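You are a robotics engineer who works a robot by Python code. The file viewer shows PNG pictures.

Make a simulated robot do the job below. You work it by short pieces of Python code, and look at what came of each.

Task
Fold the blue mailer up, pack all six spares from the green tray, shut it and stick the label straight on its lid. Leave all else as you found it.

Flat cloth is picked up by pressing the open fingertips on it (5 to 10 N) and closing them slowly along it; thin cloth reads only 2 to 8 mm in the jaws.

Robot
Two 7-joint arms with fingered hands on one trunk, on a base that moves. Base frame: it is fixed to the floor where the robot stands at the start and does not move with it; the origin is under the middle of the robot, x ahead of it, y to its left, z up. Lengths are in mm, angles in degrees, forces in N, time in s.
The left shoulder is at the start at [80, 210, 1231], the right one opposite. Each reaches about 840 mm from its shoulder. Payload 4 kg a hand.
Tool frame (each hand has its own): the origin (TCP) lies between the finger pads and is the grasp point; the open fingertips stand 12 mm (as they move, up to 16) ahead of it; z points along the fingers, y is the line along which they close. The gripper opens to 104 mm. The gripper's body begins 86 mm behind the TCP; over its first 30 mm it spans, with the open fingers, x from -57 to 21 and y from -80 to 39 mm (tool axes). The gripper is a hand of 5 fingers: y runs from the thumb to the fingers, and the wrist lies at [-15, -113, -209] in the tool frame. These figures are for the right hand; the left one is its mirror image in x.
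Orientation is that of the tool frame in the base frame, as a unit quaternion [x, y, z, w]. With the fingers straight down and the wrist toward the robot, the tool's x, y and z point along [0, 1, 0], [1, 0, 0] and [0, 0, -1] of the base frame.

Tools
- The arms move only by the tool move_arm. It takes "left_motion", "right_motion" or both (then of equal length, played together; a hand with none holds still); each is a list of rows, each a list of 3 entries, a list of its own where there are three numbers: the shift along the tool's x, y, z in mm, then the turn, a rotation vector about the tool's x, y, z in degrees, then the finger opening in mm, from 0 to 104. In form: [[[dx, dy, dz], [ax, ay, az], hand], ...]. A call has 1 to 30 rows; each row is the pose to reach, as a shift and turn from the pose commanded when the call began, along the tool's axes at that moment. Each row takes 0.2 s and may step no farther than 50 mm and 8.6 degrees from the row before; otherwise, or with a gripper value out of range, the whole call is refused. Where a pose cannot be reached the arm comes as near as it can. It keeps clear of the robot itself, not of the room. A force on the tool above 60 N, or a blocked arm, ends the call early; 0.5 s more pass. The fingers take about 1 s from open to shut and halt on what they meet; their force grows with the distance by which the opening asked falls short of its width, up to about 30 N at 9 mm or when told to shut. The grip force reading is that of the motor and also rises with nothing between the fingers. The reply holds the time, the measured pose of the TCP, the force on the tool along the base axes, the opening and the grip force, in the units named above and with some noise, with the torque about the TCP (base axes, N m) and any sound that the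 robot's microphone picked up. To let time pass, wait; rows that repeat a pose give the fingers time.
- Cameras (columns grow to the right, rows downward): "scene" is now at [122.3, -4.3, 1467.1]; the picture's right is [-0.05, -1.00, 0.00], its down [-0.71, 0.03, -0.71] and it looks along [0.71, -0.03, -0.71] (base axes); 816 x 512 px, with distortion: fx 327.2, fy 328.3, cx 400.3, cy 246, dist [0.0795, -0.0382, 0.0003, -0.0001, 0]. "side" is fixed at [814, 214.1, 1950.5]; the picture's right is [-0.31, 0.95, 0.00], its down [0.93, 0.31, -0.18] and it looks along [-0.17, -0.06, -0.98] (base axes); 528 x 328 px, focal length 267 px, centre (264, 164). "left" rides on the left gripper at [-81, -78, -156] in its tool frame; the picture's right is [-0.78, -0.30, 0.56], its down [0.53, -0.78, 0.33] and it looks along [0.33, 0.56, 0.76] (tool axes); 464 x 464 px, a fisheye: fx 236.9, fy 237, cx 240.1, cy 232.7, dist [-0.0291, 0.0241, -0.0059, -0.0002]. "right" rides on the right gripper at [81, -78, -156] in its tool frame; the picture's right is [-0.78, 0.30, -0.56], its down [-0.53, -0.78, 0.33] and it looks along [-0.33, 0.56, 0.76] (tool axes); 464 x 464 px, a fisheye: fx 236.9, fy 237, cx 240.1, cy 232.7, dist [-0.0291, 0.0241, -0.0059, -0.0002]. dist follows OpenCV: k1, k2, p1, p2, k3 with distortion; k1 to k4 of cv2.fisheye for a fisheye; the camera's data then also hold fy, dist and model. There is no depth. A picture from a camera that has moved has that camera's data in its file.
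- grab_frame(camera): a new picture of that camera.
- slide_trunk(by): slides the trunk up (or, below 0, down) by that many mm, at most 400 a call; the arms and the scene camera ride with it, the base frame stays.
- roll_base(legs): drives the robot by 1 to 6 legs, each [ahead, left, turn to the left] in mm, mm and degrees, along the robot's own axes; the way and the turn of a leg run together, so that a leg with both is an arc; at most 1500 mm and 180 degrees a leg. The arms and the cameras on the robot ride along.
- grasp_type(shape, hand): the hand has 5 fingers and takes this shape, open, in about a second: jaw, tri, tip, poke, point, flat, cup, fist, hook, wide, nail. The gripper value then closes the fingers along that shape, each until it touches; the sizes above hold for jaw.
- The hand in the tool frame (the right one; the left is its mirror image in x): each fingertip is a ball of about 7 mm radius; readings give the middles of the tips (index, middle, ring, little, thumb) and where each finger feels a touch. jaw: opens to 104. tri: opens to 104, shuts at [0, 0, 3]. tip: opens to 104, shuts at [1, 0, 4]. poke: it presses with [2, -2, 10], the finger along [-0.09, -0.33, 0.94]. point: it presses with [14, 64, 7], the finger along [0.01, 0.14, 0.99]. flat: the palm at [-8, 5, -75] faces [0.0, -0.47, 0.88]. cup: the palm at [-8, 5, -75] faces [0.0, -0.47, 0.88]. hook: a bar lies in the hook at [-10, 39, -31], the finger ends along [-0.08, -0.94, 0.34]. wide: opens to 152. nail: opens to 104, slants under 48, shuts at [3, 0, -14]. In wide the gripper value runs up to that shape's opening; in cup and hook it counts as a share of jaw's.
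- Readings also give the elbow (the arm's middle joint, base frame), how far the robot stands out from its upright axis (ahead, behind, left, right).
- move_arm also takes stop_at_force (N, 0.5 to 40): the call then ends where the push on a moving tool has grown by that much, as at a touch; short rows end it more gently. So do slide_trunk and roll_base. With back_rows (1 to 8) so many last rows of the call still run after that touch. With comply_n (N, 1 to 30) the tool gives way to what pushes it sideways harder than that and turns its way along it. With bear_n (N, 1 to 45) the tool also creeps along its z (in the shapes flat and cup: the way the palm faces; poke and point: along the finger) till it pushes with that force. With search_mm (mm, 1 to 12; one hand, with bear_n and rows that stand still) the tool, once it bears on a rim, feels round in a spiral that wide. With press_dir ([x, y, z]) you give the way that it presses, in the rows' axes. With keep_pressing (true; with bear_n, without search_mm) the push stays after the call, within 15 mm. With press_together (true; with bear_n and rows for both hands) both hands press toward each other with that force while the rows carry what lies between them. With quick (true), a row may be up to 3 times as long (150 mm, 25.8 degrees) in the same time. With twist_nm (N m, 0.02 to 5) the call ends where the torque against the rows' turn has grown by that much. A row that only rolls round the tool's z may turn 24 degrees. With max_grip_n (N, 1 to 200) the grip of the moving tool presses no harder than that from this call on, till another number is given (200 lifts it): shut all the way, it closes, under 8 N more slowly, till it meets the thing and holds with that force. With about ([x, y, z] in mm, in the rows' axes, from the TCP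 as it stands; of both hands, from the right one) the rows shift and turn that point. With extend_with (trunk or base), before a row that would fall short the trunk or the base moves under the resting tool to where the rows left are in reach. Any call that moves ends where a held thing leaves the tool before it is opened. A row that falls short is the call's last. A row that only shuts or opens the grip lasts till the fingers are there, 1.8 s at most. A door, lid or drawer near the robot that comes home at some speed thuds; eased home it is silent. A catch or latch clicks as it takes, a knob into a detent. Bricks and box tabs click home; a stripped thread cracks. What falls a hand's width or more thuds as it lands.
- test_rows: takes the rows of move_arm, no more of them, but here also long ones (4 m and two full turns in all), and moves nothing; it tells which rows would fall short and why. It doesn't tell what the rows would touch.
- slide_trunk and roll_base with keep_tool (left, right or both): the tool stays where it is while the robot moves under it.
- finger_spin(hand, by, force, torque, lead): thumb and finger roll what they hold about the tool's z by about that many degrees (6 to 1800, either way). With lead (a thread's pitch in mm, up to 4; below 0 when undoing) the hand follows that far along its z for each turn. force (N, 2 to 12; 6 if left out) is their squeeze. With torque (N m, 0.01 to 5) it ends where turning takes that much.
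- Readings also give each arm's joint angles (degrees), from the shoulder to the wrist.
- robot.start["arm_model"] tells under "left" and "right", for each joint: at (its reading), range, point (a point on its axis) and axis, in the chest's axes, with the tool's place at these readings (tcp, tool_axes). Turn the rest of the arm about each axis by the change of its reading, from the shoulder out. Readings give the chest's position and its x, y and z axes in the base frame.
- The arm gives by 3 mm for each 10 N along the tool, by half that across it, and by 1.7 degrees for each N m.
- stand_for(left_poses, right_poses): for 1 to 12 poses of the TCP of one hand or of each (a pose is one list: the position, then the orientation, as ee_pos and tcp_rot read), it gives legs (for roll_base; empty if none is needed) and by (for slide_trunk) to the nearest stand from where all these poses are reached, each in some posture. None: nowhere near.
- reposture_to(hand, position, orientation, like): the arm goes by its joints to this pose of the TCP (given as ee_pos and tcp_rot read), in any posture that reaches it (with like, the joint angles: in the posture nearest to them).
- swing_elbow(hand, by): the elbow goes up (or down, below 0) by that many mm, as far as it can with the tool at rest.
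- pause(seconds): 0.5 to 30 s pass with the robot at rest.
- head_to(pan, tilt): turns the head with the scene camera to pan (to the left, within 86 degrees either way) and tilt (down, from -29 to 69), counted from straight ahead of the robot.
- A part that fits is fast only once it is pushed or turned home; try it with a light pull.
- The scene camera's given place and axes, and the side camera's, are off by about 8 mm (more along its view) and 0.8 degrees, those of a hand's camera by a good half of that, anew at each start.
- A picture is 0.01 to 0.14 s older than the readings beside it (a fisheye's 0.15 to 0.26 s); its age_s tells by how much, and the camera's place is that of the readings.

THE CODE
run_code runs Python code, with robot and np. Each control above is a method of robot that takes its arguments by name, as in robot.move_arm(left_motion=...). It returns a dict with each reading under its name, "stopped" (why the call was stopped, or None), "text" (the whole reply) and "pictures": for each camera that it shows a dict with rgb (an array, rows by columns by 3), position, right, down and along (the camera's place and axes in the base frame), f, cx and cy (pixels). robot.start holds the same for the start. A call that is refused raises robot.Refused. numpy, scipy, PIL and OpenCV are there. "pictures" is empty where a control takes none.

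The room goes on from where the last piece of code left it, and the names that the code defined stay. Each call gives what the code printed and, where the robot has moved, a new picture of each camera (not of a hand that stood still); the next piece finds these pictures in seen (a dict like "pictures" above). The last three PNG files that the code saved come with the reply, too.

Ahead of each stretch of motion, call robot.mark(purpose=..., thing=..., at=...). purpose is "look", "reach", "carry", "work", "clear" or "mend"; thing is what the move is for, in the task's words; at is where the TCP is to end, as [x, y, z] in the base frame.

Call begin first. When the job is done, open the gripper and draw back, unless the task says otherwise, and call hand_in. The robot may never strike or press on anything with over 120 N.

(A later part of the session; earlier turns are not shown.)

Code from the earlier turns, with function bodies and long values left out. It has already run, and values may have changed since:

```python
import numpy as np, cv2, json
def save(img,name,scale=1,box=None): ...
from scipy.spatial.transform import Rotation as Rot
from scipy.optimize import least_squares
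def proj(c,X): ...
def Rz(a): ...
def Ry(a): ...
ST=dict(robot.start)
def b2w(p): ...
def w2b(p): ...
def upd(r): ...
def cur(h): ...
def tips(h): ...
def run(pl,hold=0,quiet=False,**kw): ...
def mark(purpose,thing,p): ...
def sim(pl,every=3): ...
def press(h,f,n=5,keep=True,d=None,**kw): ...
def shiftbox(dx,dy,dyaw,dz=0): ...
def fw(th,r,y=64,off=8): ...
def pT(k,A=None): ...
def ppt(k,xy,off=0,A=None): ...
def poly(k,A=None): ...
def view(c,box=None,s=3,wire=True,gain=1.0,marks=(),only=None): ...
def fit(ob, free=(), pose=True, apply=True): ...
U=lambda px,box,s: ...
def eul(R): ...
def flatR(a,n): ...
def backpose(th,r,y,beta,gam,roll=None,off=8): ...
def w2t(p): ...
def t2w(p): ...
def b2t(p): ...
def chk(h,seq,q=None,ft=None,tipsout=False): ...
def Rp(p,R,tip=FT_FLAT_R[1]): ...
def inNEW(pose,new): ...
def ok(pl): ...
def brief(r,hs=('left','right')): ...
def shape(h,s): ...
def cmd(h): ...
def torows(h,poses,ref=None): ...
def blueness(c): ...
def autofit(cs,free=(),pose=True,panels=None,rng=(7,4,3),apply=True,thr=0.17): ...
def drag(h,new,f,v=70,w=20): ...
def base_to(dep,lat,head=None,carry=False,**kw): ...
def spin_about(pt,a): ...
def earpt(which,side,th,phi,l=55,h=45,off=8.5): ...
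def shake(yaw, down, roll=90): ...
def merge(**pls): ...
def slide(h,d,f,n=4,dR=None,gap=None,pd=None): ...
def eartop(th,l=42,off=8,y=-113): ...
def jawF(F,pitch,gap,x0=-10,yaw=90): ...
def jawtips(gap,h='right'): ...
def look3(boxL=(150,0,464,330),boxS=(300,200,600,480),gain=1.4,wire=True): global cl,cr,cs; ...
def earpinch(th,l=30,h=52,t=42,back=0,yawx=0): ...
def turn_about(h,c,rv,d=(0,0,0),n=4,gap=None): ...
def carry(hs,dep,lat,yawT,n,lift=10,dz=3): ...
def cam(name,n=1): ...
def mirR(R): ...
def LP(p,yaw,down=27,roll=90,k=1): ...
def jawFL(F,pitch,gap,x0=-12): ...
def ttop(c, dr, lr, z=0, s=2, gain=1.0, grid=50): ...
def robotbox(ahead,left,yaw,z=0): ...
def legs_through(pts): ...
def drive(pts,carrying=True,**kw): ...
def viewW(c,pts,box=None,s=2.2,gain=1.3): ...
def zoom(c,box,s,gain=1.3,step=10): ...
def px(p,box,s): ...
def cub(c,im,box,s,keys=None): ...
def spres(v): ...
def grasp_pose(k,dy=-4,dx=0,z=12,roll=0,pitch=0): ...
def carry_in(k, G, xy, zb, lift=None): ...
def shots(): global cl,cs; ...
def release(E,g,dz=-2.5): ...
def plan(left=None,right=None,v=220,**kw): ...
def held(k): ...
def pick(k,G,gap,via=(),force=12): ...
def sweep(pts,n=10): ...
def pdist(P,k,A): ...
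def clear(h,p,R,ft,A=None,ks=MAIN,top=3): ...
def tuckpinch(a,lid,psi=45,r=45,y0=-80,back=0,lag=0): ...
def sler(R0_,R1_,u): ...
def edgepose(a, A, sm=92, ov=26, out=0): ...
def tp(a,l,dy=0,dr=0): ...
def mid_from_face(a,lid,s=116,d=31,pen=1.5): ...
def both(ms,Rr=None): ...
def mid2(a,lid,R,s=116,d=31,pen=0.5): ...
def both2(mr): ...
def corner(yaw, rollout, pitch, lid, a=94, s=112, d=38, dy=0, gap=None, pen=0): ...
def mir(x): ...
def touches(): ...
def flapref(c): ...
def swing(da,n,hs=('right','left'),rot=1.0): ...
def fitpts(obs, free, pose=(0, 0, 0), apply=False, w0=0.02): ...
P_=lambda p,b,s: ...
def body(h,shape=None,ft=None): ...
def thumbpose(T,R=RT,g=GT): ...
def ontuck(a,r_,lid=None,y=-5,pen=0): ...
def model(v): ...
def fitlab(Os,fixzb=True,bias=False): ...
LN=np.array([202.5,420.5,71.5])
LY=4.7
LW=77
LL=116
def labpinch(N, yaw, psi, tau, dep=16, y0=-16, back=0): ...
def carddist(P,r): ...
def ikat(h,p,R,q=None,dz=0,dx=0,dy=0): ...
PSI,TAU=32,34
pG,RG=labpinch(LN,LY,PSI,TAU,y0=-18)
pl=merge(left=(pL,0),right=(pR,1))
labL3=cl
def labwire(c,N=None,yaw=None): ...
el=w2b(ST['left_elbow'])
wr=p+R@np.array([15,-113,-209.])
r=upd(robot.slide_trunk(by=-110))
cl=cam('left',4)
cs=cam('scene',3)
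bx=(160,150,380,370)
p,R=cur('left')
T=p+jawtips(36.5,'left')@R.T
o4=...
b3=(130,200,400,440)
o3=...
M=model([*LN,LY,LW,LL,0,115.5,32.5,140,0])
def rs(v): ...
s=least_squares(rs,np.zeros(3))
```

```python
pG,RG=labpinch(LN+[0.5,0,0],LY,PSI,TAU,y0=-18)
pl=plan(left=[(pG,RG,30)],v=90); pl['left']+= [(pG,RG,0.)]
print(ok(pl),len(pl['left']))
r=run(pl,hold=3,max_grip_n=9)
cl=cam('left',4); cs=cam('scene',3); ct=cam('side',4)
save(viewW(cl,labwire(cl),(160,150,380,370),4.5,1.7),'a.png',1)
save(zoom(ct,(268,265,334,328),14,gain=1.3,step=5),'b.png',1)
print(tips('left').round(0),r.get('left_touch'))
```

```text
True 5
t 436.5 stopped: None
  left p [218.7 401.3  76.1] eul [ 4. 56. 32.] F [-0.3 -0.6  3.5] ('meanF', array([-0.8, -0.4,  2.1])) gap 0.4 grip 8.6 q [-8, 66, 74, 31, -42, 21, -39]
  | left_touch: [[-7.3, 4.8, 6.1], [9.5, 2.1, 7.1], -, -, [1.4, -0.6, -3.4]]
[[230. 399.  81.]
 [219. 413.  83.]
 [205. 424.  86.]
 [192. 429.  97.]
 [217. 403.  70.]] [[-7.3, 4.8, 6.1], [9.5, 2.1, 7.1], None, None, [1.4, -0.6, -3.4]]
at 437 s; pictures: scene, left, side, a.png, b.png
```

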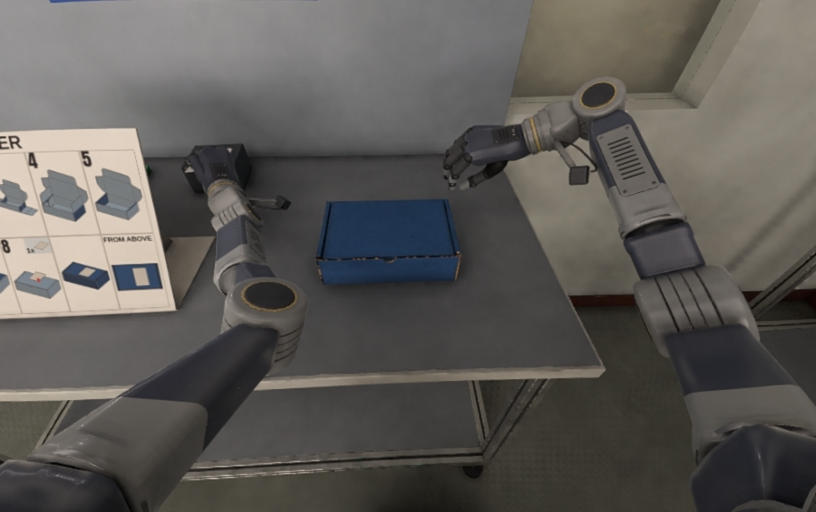

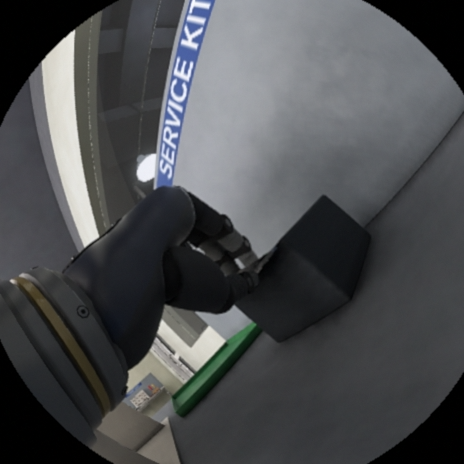

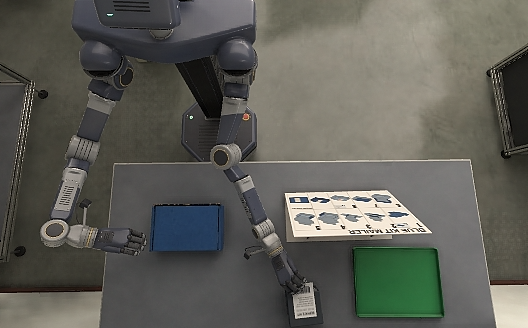

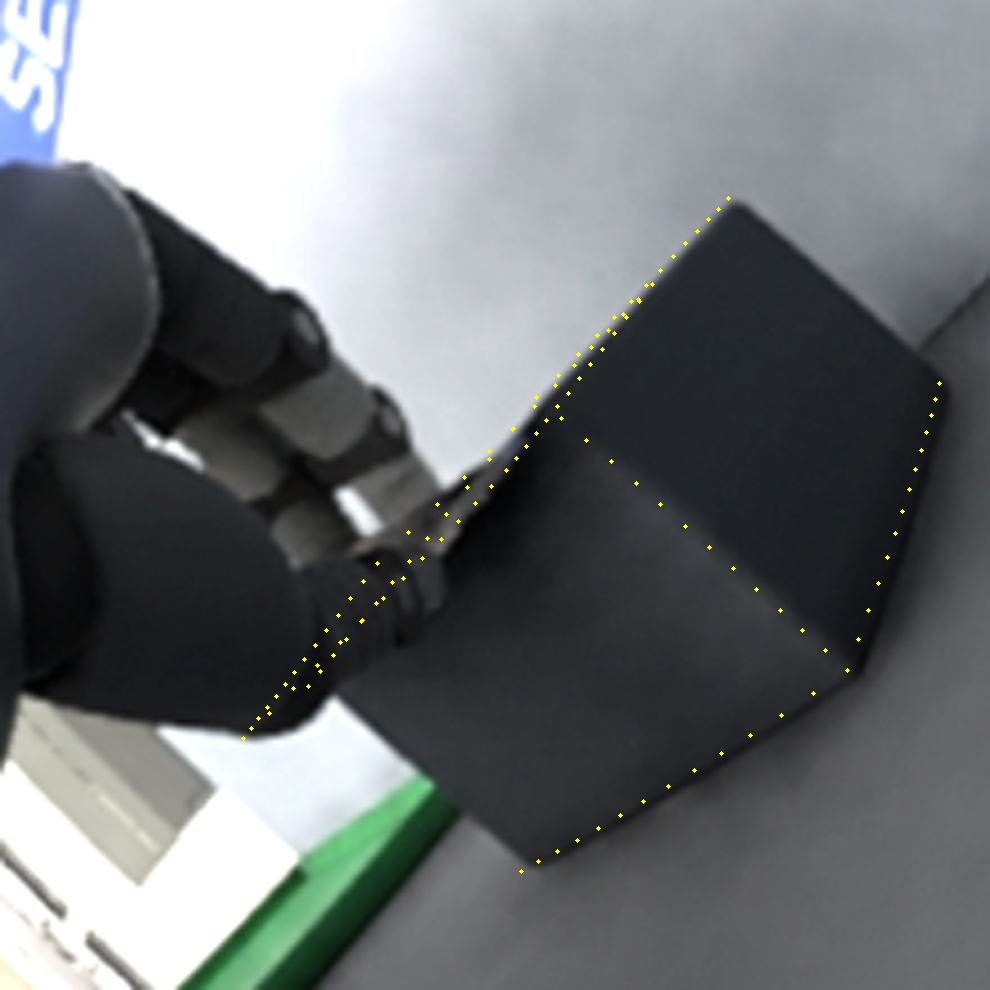

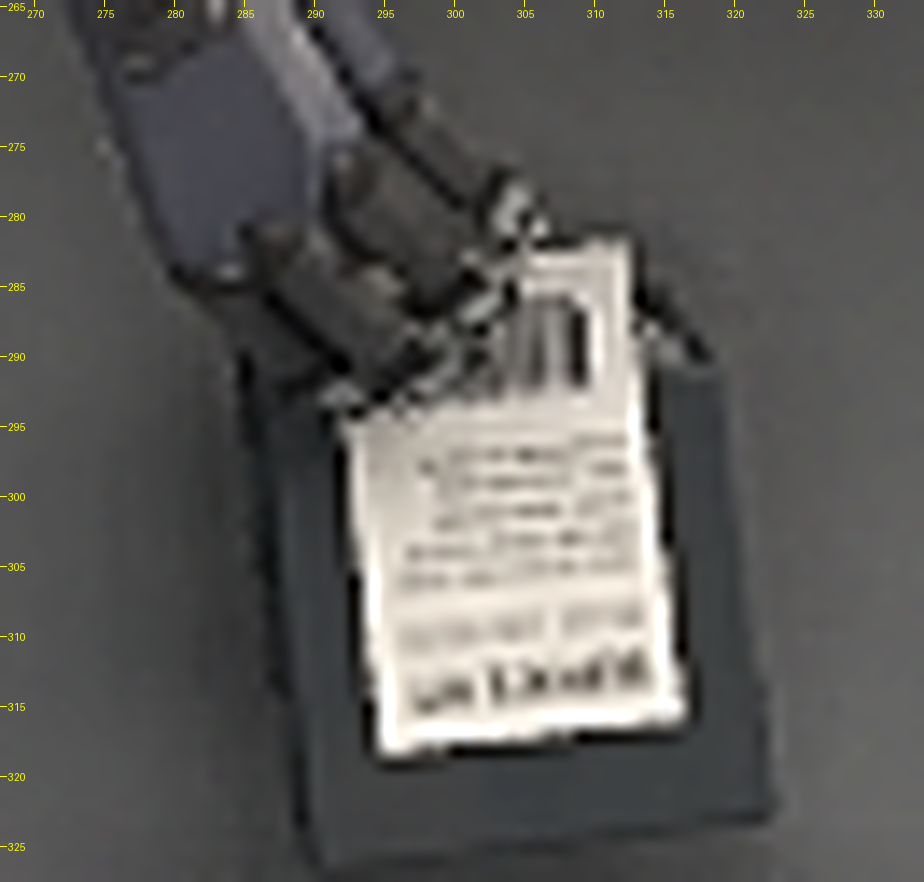

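```python
pc,Rc=cmd('left'); ax=Rz(LY)@np.array([1.,0,0])
rows=[(pc+ax*(13*u)+[0,0,60*u],Rc,0.) for u in np.linspace(0,1,7)[1:]]
pl={'left':rows}; print(ok(pl))
mark('work','label (peel it off the dispenser)',rows[-1][0])
r=run(pl,hold=0,stop_at_force=7)
cl=cam('left',4); cs=cam('scene',3); ct=cam('side',4)
save(viewW(cl,labwire(cl),(180,170,420,410),4.2,1.7),'a.png',1)
save(zoom(ct,(268,265,334,328),14,gain=1.3,step=5),'b.png',1)
print(tips('left').round(0),r.get('left_touch'))
```

```text
True
t 439.5 stopped: None
  left p [233.1 403.6 133.1] eul [ 5. 56. 32.] F [-0.  -0.1  0.3]  gap 0.6 grip 6.4 q [-8, 73, 76, 32, -42, 16, -45]
  | left_touch: [[-6.2, 2.1, 2.7], [9.8, 0.0, 2.9], -, -, [0.7, 0.0, 2.1]]
[[242. 401. 136.]
 [231. 414. 140.]
 [221. 426. 143.]
 [205. 431. 154.]
 [232. 405. 127.]] [[-6.2, 2.1, 2.7], [9.8, 0.0, 2.9], None, None, [0.7, 0.0, 2.1]]
at 439 s; pictures: scene, left, side, a.png, b.png
```

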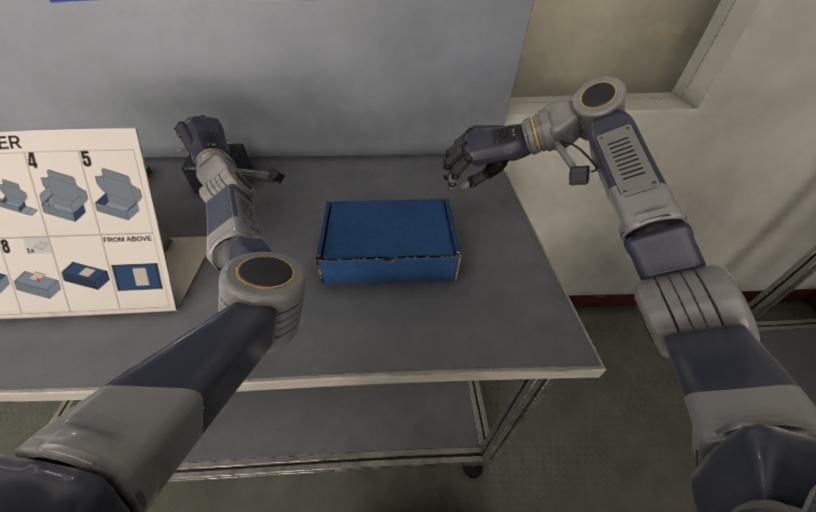

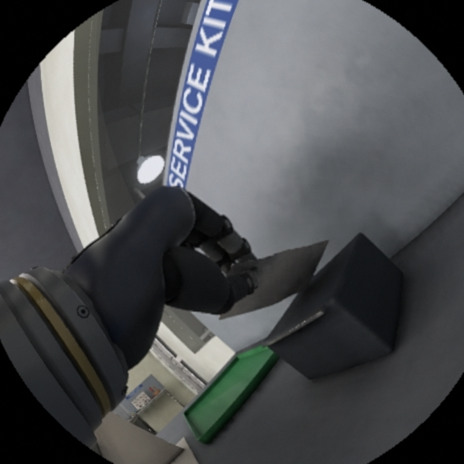

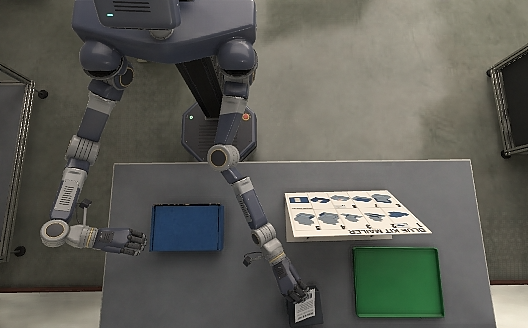

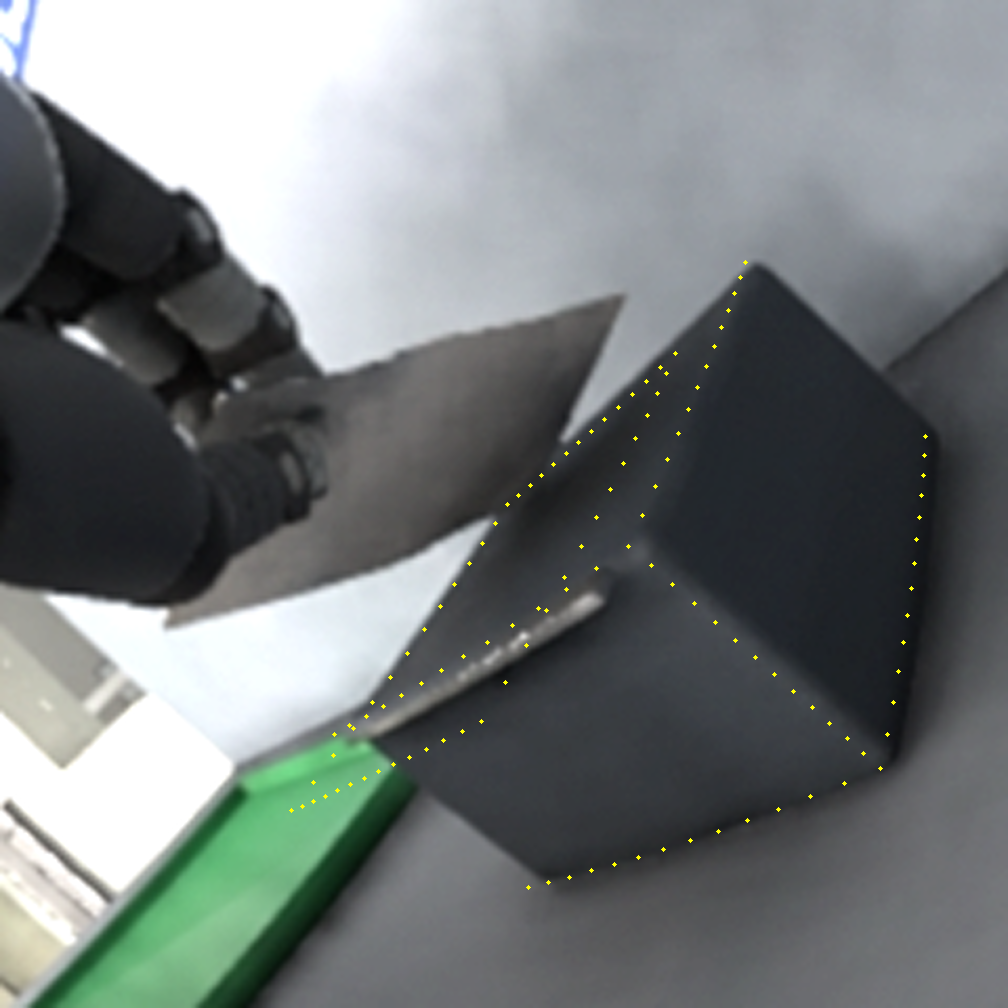

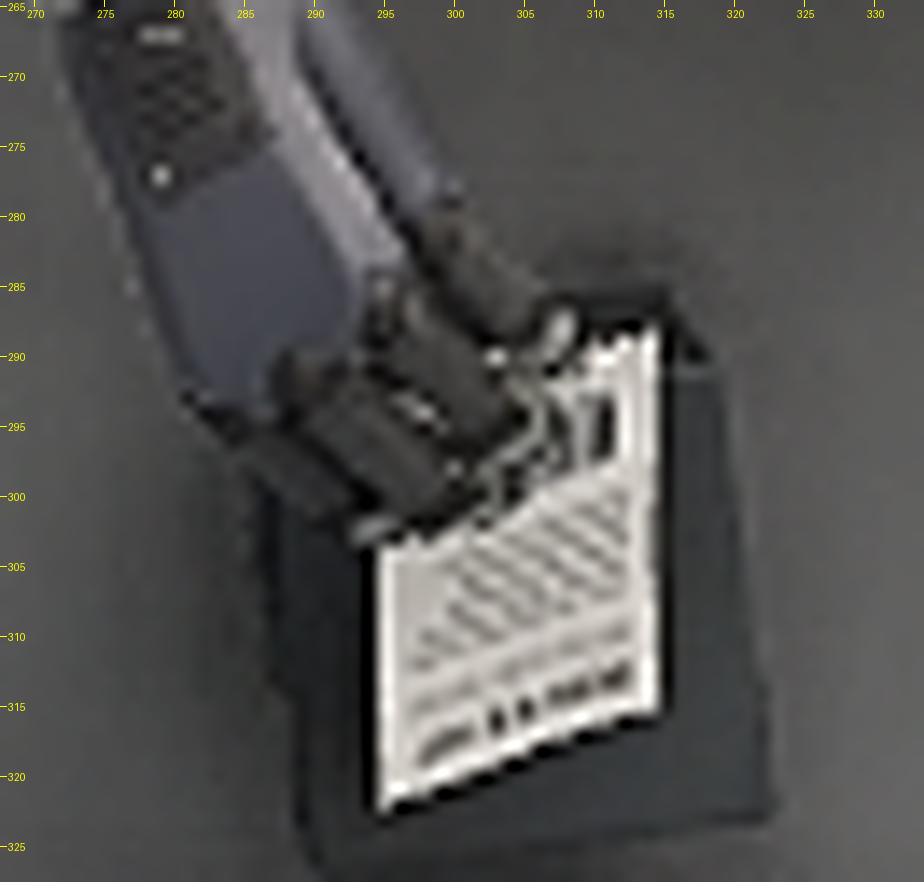

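```python
mark('carry','label',(-40,-38,135))
r=upd(robot.slide_trunk(by=110)); brief(r)
cl=cam('left',5); cs=cam('scene',3); ct=cam('side',5); cr=cam('right',4)
save(zoom(cl,(200,220,350,350),6.5,gain=1.8),'a.png',1)
save(zoom(ct,(268,265,334,328),14,gain=1.3,step=5),'b.png',1)
save(zoom(cr,(220,120,330,230),8,gain=1.5),'c.png',1)
print(tips('left').round(0),r.get('left_touch'))
```

```text
t 441.3 stopped: None
  left p [232.7 403.  241.7] eul [ 5. 56. 32.] F [ 0.7 -0.9 -0.6]  gap 0.6 grip 6.2 q [-8, 73, 77, 33, -43, 16, -44]
  right p [  34.5 -135.   248.4] eul [ 95.  21. -19.] F [-0.3 -0.5  0.1]  gap 8.0 grip 0.0 q [26, 74, -39, 46, 98, -88, -86]
  | left_touch: [[-6.2, 1.9, 3.3], [9.8, -0.1, 3.5], -, -, [0.8, 0.1, 2.3]]
[[242. 401. 245.]
 [231. 414. 248.]
 [221. 425. 251.]
 [205. 430. 263.]
 [231. 404. 235.]] [[-6.2, 1.9, 3.3], [9.8, -0.1, 3.5], None, None, [0.8, 0.1, 2.3]]
at 441 s; pictures: scene, right, left, side, a.png, b.png, c.png
```

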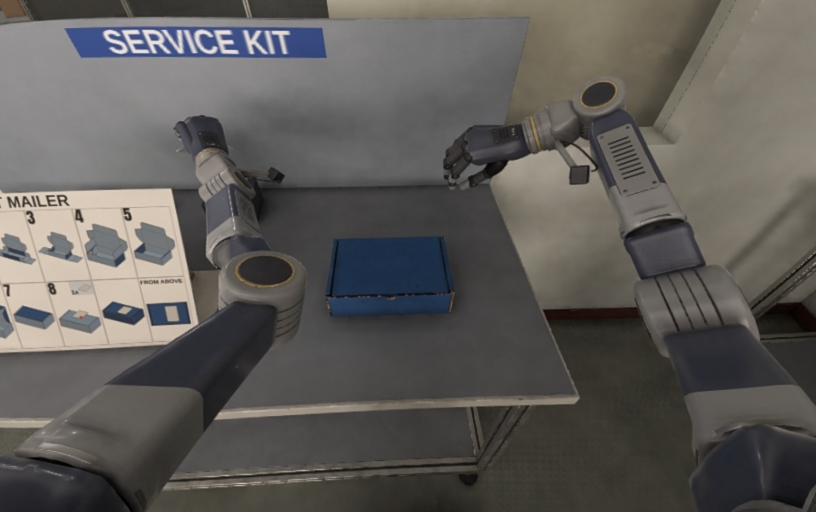

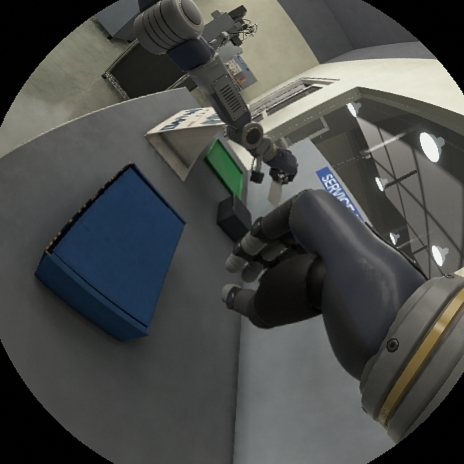

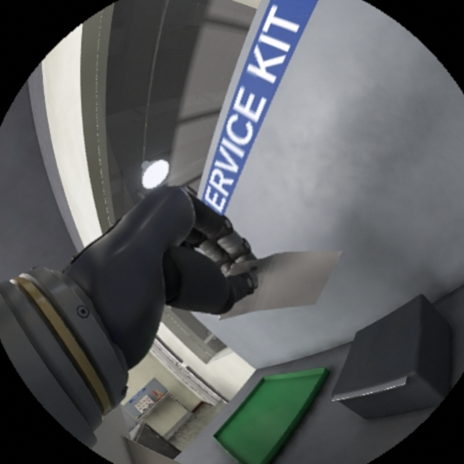

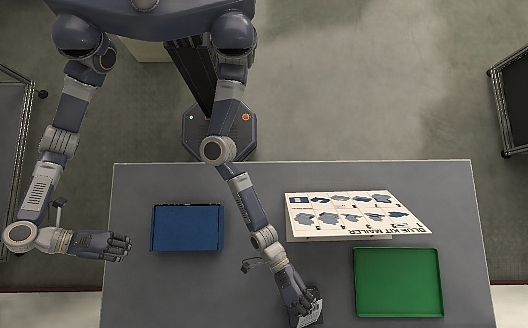

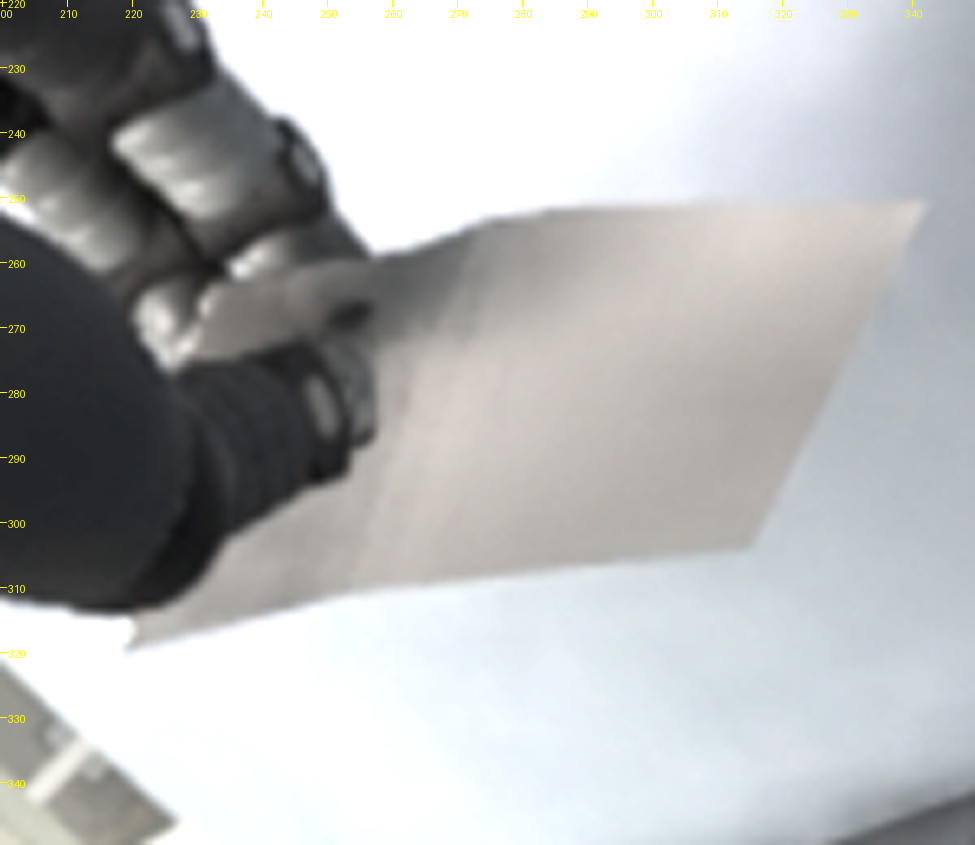

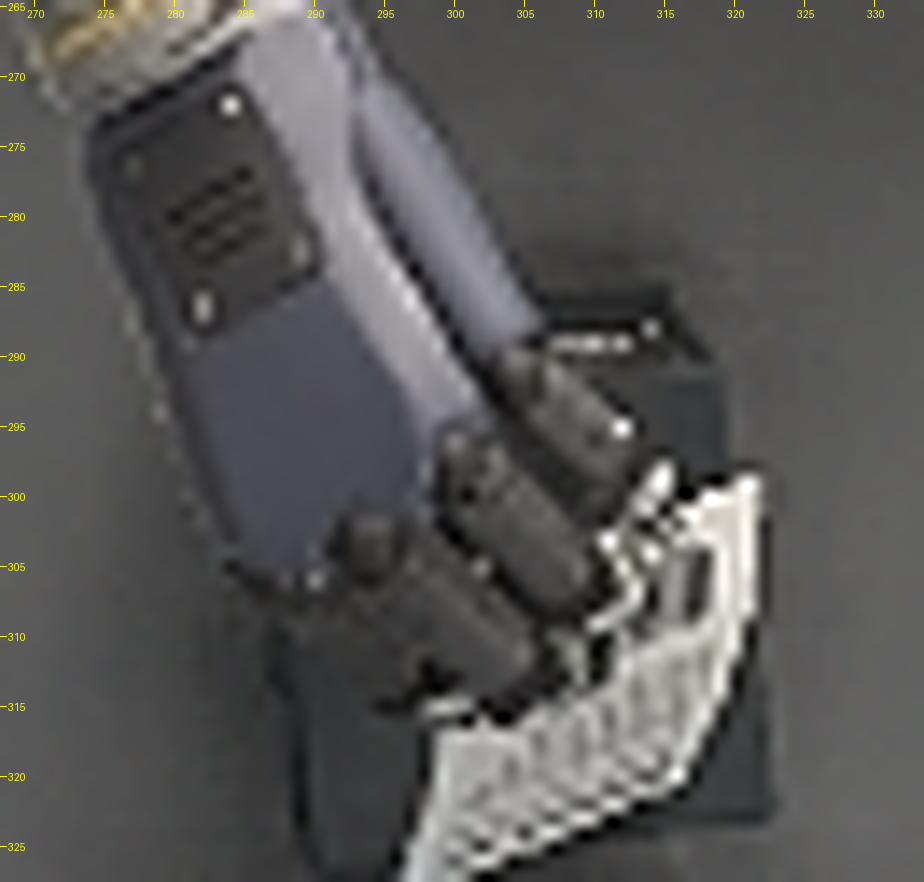

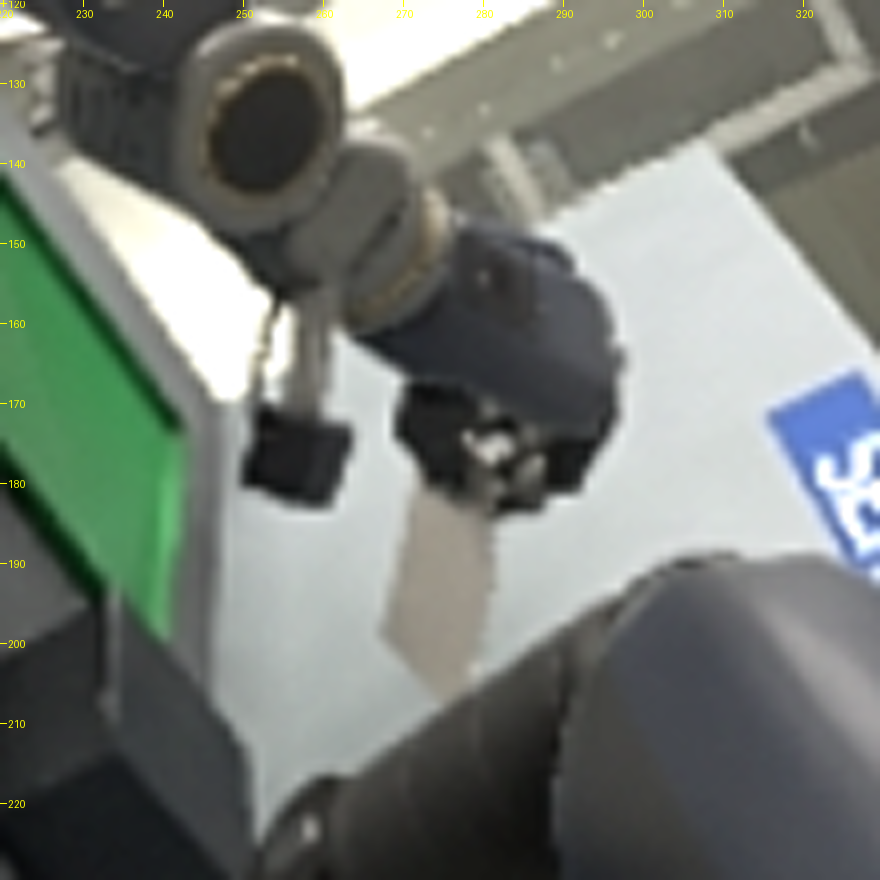

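```python
def labpts(v,uv):
    # v: position (3), rotvec (3), curvature angle over the length (deg); uv: (along, across)
    R=Rot.from_rotvec(v[3:6]).as_matrix(); k=np.radians(v[6])/LL+1e-9; uv=np.atleast_2d(np.array(uv,float)); a=uv[:,0]-16
    return v[:3]+np.c_[np.sin(k*a)/k,uv[:,1],-(1-np.cos(k*a))/k]@R.T
CN={'nl':(0,LW/2),'nr':(0,-LW/2),'fl':(LL,LW/2),'fr':(LL,-LW/2)}
BIASL=np.array([-3.6,1.5])
def fitsheet(obs,v0,p,wp=.3):
    def rs(v):
        o=[]
        for c,k,u,w in obs: o+=list(w*(proj(c,b2w(labpts(v,CN[k])[0])[None])[0]-u))
        return np.r_[o,v[6]*.03]
    s=least_squares(rs,v0); v=s.x; R=Rot.from_rotvec(v[3:6]).as_matrix()
    print('res',s.fun.round(1),'bend',round(v[6],1)); print({k:labpts(v,CN[k])[0].round(0).tolist() for k in CN})
    print('axis',R[:,0].round(2),'across',R[:,1].round(2),'normal',R[:,2].round(2),'TCP in label',(R.T@(p-v[:3])+[16,0,0]).round(1)); return v
p,R=cur('left')
obs=[(cl,'nr',np.array([231,263.])+BIASL*.7,.5),(cl,'nl',np.array([218.7,319.5])+BIASL*.7,1),(cl,'fl',np.array([315.3,304])+BIASL*.6,1),(cl,'fr',np.array([342.3,250.3])+BIASL*.6,1),
 (ct,'nl',np.array([322,298.3]),1),(ct,'fl',np.array([316.3,321]),1),(cr,'fl',np.array([267,199.]),.5)]
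v0=np.r_[p+[0,18,0],Rot.from_matrix(Rz(LY)@Ry(40)).as_rotvec(),10]
vL=fitsheet(obs,v0,p); vL0=fitsheet(obs[:4],v0,p)
print(p)
```

```text
res [-0.9 -1.1  0.1  1.1 -0.5 -0.2  0.5  0.6 -0.6  1.3 -0.1  1.5 -0.6 -0.   1.7] bend 55.5
{'nl': [210.0, 461.0, 230.0], 'nr': [222.0, 388.0, 254.0], 'fl': [297.0, 454.0, 162.0], 'fr': [310.0, 381.0, 185.0]}
axis [ 0.9  0.1 -0.3] across [-0.2  0.9 -0.3] normal [0.3 0.3 0.9] TCP in label [ 14.8 -22.9  -3.6]
res [-0.5 -1.2  0.2  0.7 -0.  -0.9  0.1  0.9 -0. ] bend -0.0
{'nl': [212.0, 465.0, 231.0], 'nr': [226.0, 393.0, 254.0], 'fl': [304.0, 460.0, 160.0], 'fr': [317.0, 388.0, 183.0]}
axis [ 0.8 -0.1 -0.6] across [-0.2  0.9 -0.3] normal [0.6 0.3 0.7] TCP in label [ 12.6 -26.8  -1.5]
[232.7 403.  241.7]
at 441 s; pictures: none, as the robot has not moved
```

```python
pc,Rc=cur('left')
def corners(v): return {k:labpts(v,CN[k])[0] for k in CN}
C1,C2=corners(vL),corners(vL0); CT={k:Rc.T@((C1[k]+C2[k])/2-pc) for k in CN}
print({k:v.round(0).tolist() for k,v in CT.items()})
def levelR(CT,tilt):
    ac=(CT['fl']-CT['fr'])+(CT['nl']-CT['nr']); ac/=np.linalg.norm(ac); al=(CT['fl']+CT['fr']-CT['nl']-CT['nr']); al-=ac*(al@ac); al/=np.linalg.norm(al)
    return Ry(tilt)@np.array([al,ac,np.cross(al,ac)])
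for tilt in (38,43,48):
    Rn=levelR(CT,tilt); F=Rn@(CT['fl']+CT['fr'])/2
    print(tilt,'F',F.round(0),'wrist',(Rn@[15,-113,-209.]).round(0),'cam',(Rn@[-86,-86,-168.]).round(0),'z',Rn[:,2].round(2),'y',Rn[:,1].round(2))
    for h_ in (40,48):
        L_=np.hypot(F[0],F[2]); p=np.array([58-np.sqrt(L_**2-h_**2)+2,-20-F[1],75+h_]); print('  ',p.round(0),clear('left',p,Rn,jawtips(20,'left'),top=4))
Rn=levelR(CT,44); F=Rn@(CT['fl']+CT['fr'])/2; pH=np.array([58,-20,75+24.])-F; print(pH)
WL=[((150,290,235),sler(Rc,Rn,.25),0),((25,60,205),sler(Rc,Rn,.85),0),(pH,Rn,0,150)]
pl=plan(left=WL,v=220); print(ok(pl),len(pl['left']))
for p,R,g in pl['left']: print(p.round(0),round(min(carddist(p+R@x,r_) for x,r_,_ in body('left',ft=jawtips(g,'left')))),round(min(carddist(p+R@x,0) for x in CT.values())),round(min((p+R@x)[2] for x in CT.values())),clear('left',p,R,jawtips(0,'left'),top=1))
```

```text
{'nl': [56.0, -19.0, 26.0], 'nr': [-2.0, 4.0, -19.0], 'fl': [-15.0, -26.0, 114.0], 'fr': [-73.0, -3.0, 70.0]}
38 F [ 78.  25. -62.] wrist [-225.  -76.  -21.] cam [-141. -137.  -66.] z [ 0.8  0.6 -0.3] y [ 0.5 -0.3  0.8]
   [-32. -45. 115.] [(16, 'front', 'thumbbase'), (16, 'lid', 'thumb'), (17, 'tuck', 'thumbbase'), (24, 'table', 'cam')]
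   [-28. -45. 123.] [(24, 'lid', 'thumb'), (25, 'front', 'thumbbase'), (25, 'tuck', 'thumbbase'), (32, 'table', 'cam')]
43 F [ 73.  25. -69.] wrist [-225.  -76.   -1.] cam [-147. -137.  -53.] z [ 0.7  0.6 -0.3] y [ 0.6 -0.3  0.7]
   [-32. -45. 115.] [(17, 'lid', 'thumb'), (20, 'front', 'thumbbase'), (21, 'tuck', 'thumbbase'), (37, 'table', 'cam')]
   [-28. -45. 123.] [(25, 'lid', 'thumb'), (29, 'front', 'thumbbase'), (29, 'tuck', 'thumbbase'), (45, 'dustR', 'thumbbase')]
48 F [ 67.  25. -75.] wrist [-225.  -76.   18.] cam [-151. -137.  -40.] z [ 0.7  0.6 -0.4] y [ 0.7 -0.3  0.7]
   [-32. -45. 115.] [(18, 'lid', 'thumb'), (24, 'front', 'thumbbase'), (25, 'tuck', 'thumbbase'), (44, 'dustR', 'thumbbase')]
   [-28. -45. 123.] [(26, 'lid', 'thumb'), (33, 'front', 'thumbbase'), (33, 'tuck', 'thumbbase'), (49, 'dustR', 'thumbbase')]
[-13.6 -44.9 168.9]
True 15
[220. 386. 241.] 51 182 160 [(147, 'back', 'cam')]
[199. 357. 239.] 64 154 159 [(129, 'back', 'cam')]
[174. 323. 237.] 81 125 158 [(115, 'outL', 'cam')]
[151. 288. 234.] 106 107 156 [(106, 'dustL', 'cam')]
[129. 252. 230.] 125 105 153 [(99, 'lid', 'cam')]
[109. 215. 225.] 146 120 149 [(91, 'lid', 'cam')]
[ 89. 178. 220.] 175 146 145 [(84, 'lid', 'cam')]
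[ 69. 141. 216.] 209 178 141 [(76, 'front', 'cam')]
[ 49. 104. 211.] 245 213 138 [(66, 'front', 'cam')]
[ 31.  69. 205.] 280 247 133 [(61, 'front', 'cam')]
[ 18.  39. 198.] 310 277 126 [(58, 'front', 'cam')]
[  8.  13. 189.] 336 303 118 [(56, 'front', 'cam')]
[ -2. -13. 180.] 362 328 110 [(60, 'front', 'cam')]
[ -9. -33. 173.] 383 349 103 [(69, 'front', 'cam')]
[-14. -45. 169.] 395 360 99 [(76, 'front', 'cam')]
at 441 s; pictures: scene, side
```

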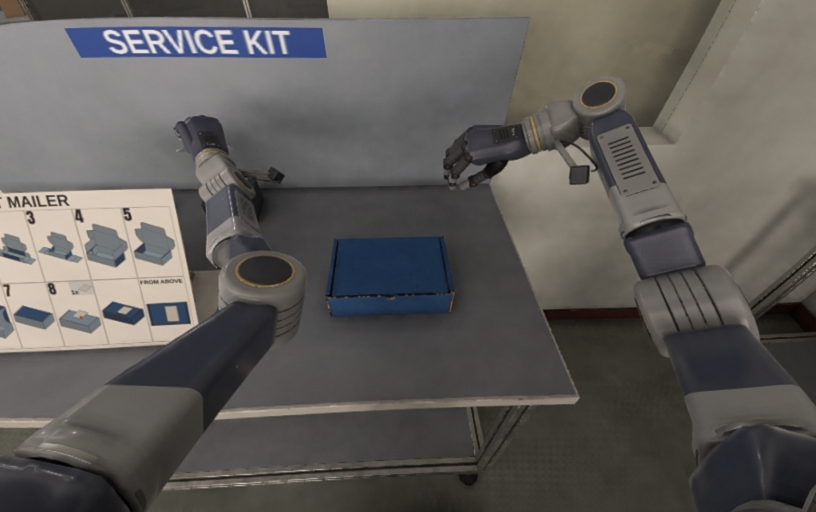

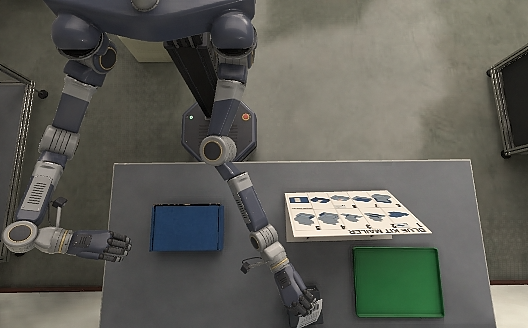

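```python
refS=cam('scene',6); refT=cam('side',8); refR=cam('right',4)
Rn=levelR(CT,41); F=Rn@(CT['fl']+CT['fr'])/2; pH=np.array([58,-20,75+27.])-F; print(pH)
WL=[((150,290,235),sler(Rc,Rn,.25),0),((25,60,205),sler(Rc,Rn,.85),0),(pH,Rn,0,130)]
pl=plan(left=WL,v=220)
mark('carry','label',pH)
if ok(pl):
    r=run(pl,hold=2)
    cl=cam('left',5); cs=cam('scene',4); ct=cam('side',6); cr=cam('right',4)
    p,R=cur('left'); LP_=np.array([b2w(p+R@(CT[a]+(CT[b]-CT[a])*t)) for a,b in (('nl','fl'),('fl','fr'),('fr','nr'),('nr','nl')) for t in np.linspace(0,1,8)])
    TG=np.array([b2w((x,y-20,75)) for x,y in [(58,38.5),(58,0),(58,-38.5),(0,-38.5),(-58,-38.5),(-58,38.5),(0,38.5)]])
    save(viewW(cs,np.r_[LP_,TG],(300,190,480,330),5.5,1.3),'a.png',1)
    save(viewW(cr,np.r_[LP_,TG],(20,130,260,370),4.2,1.5),'b.png',1)
    save(viewW(cl,np.r_[LP_,TG],(200,200,440,440),4.2,1.5),'c.png',1)
    print(w2b(ST['left_elbow']))
```

```text
[-17.1 -44.9 168.1]
t 445.7 stopped: None
  left p [-16.4 -44.3 168.3] eul [-28.  50.  60.] F [-0.4 -0.1  0.4] ('meanF', array([ 0.2, -0.2, -0.3])) gap 0.3 grip 6.4 q [-83, 71, 110, 64, -38, 48, -73]
  | left_touch: [[-7.6, 1.2, 4.2], [10.6, 0.6, 3.9], -, -, [1.2, 0.5, 3.2]]
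[-514.7  -68.8  290.2]
at 446 s; pictures: scene, left, side, a.png, b.png, c.png
```

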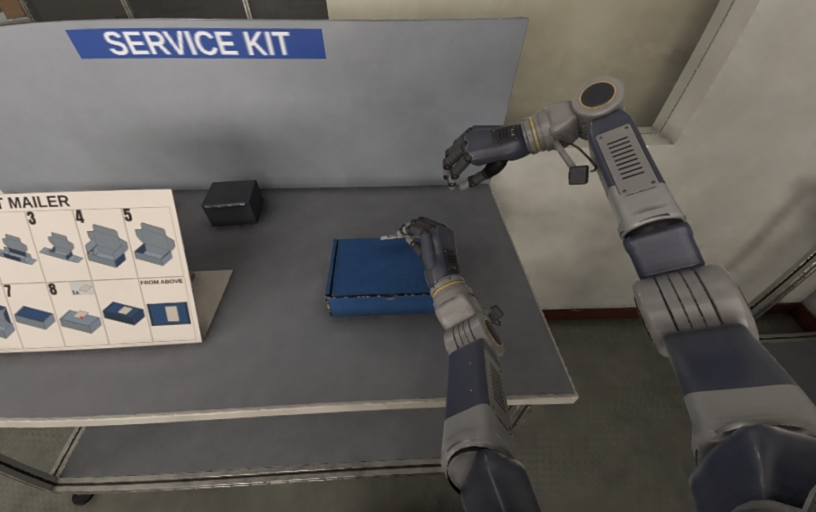

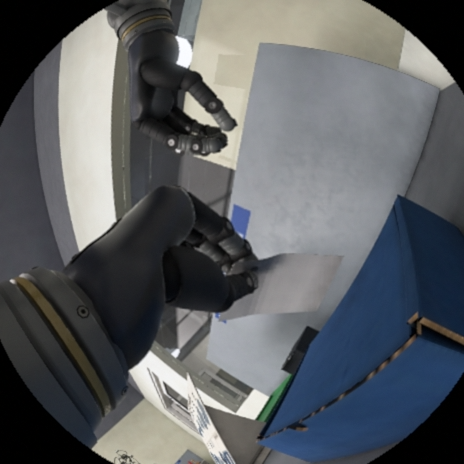

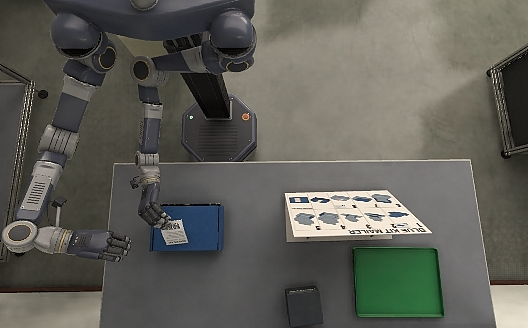

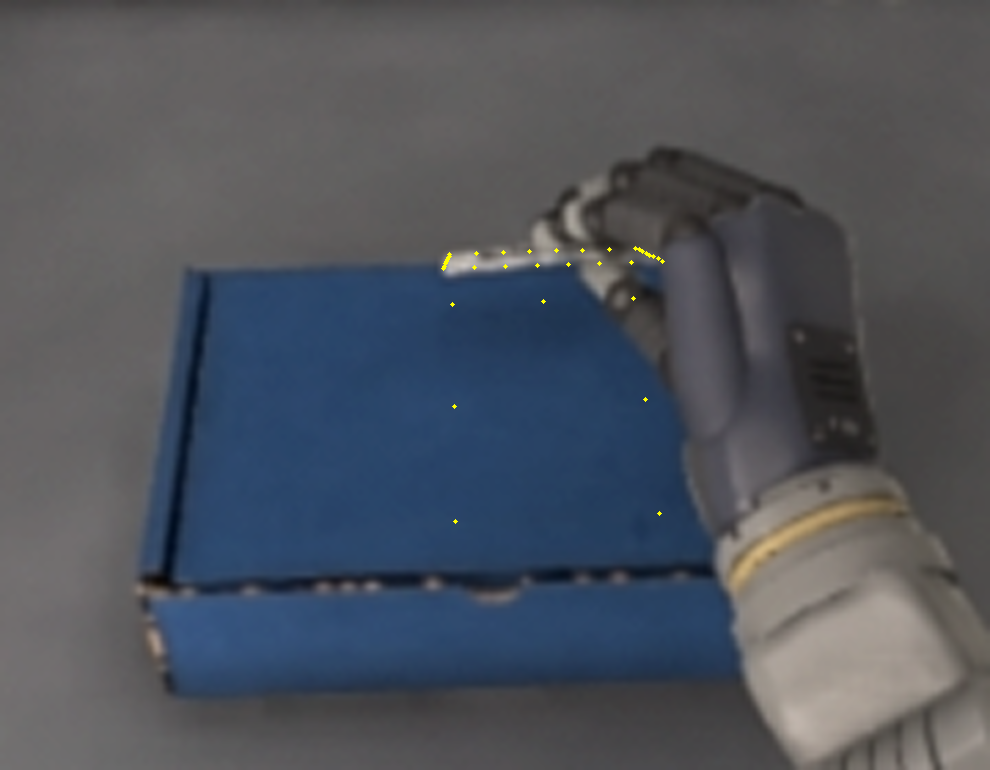

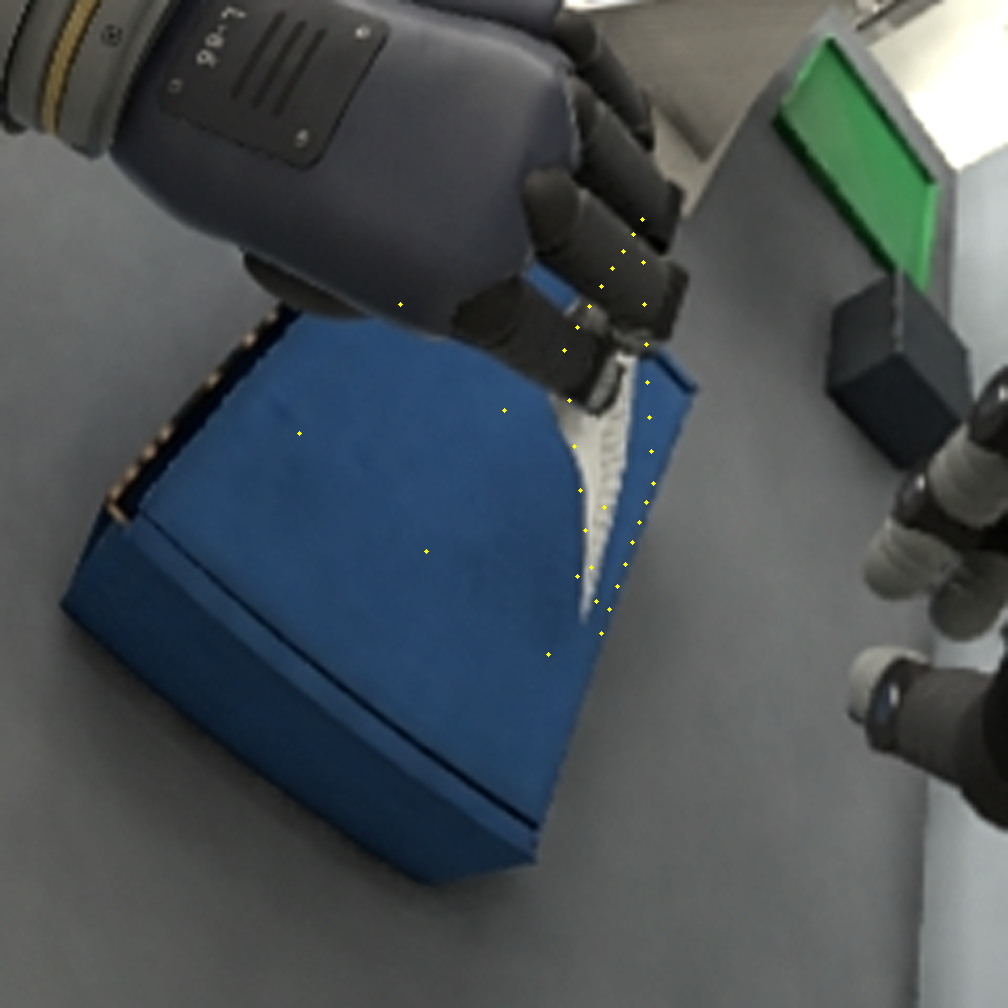

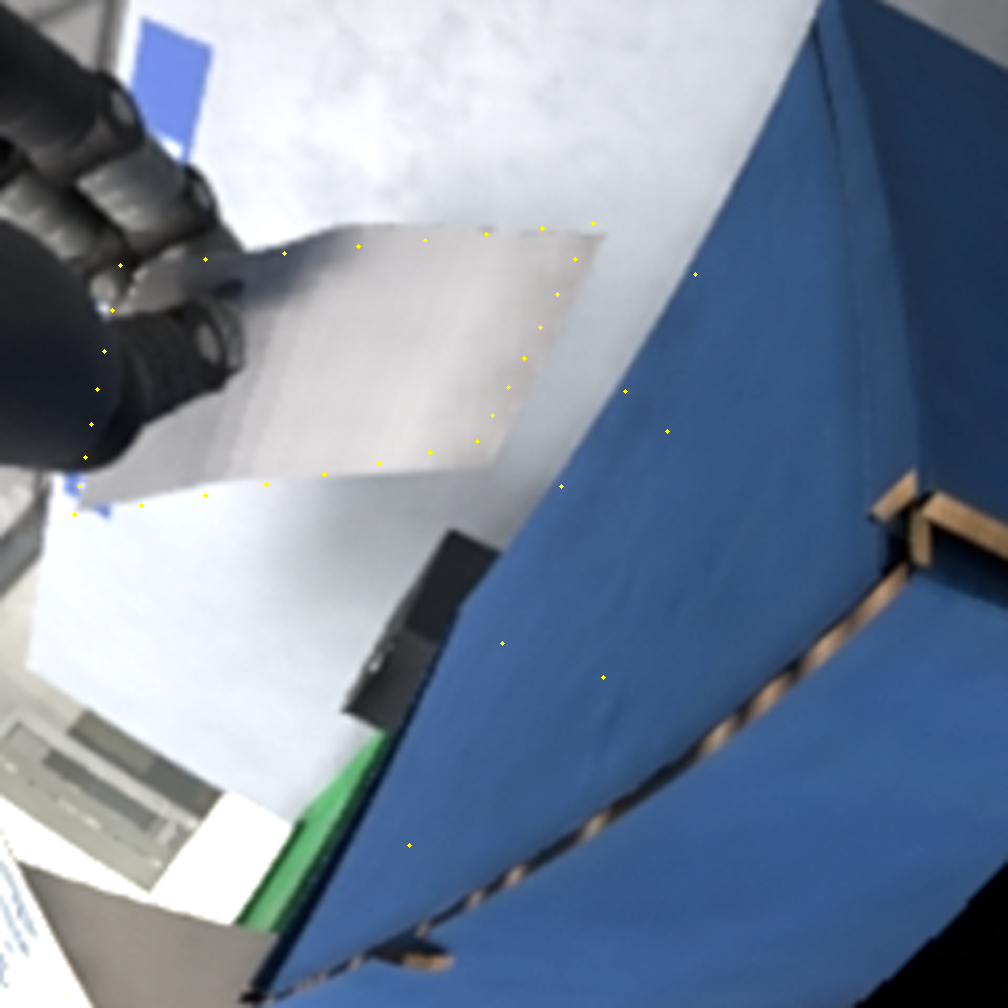

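```python
ct=cam('side',12)
save(zoom(ct,(144,196,232,260),11.5,gain=1.25,step=5),'a.png',1)
save(zoom(refT,(144,196,232,260),11.5,gain=1.6,step=5),'b.png',1)
```

```text
at 446 s; pictures: a.png, b.png
```

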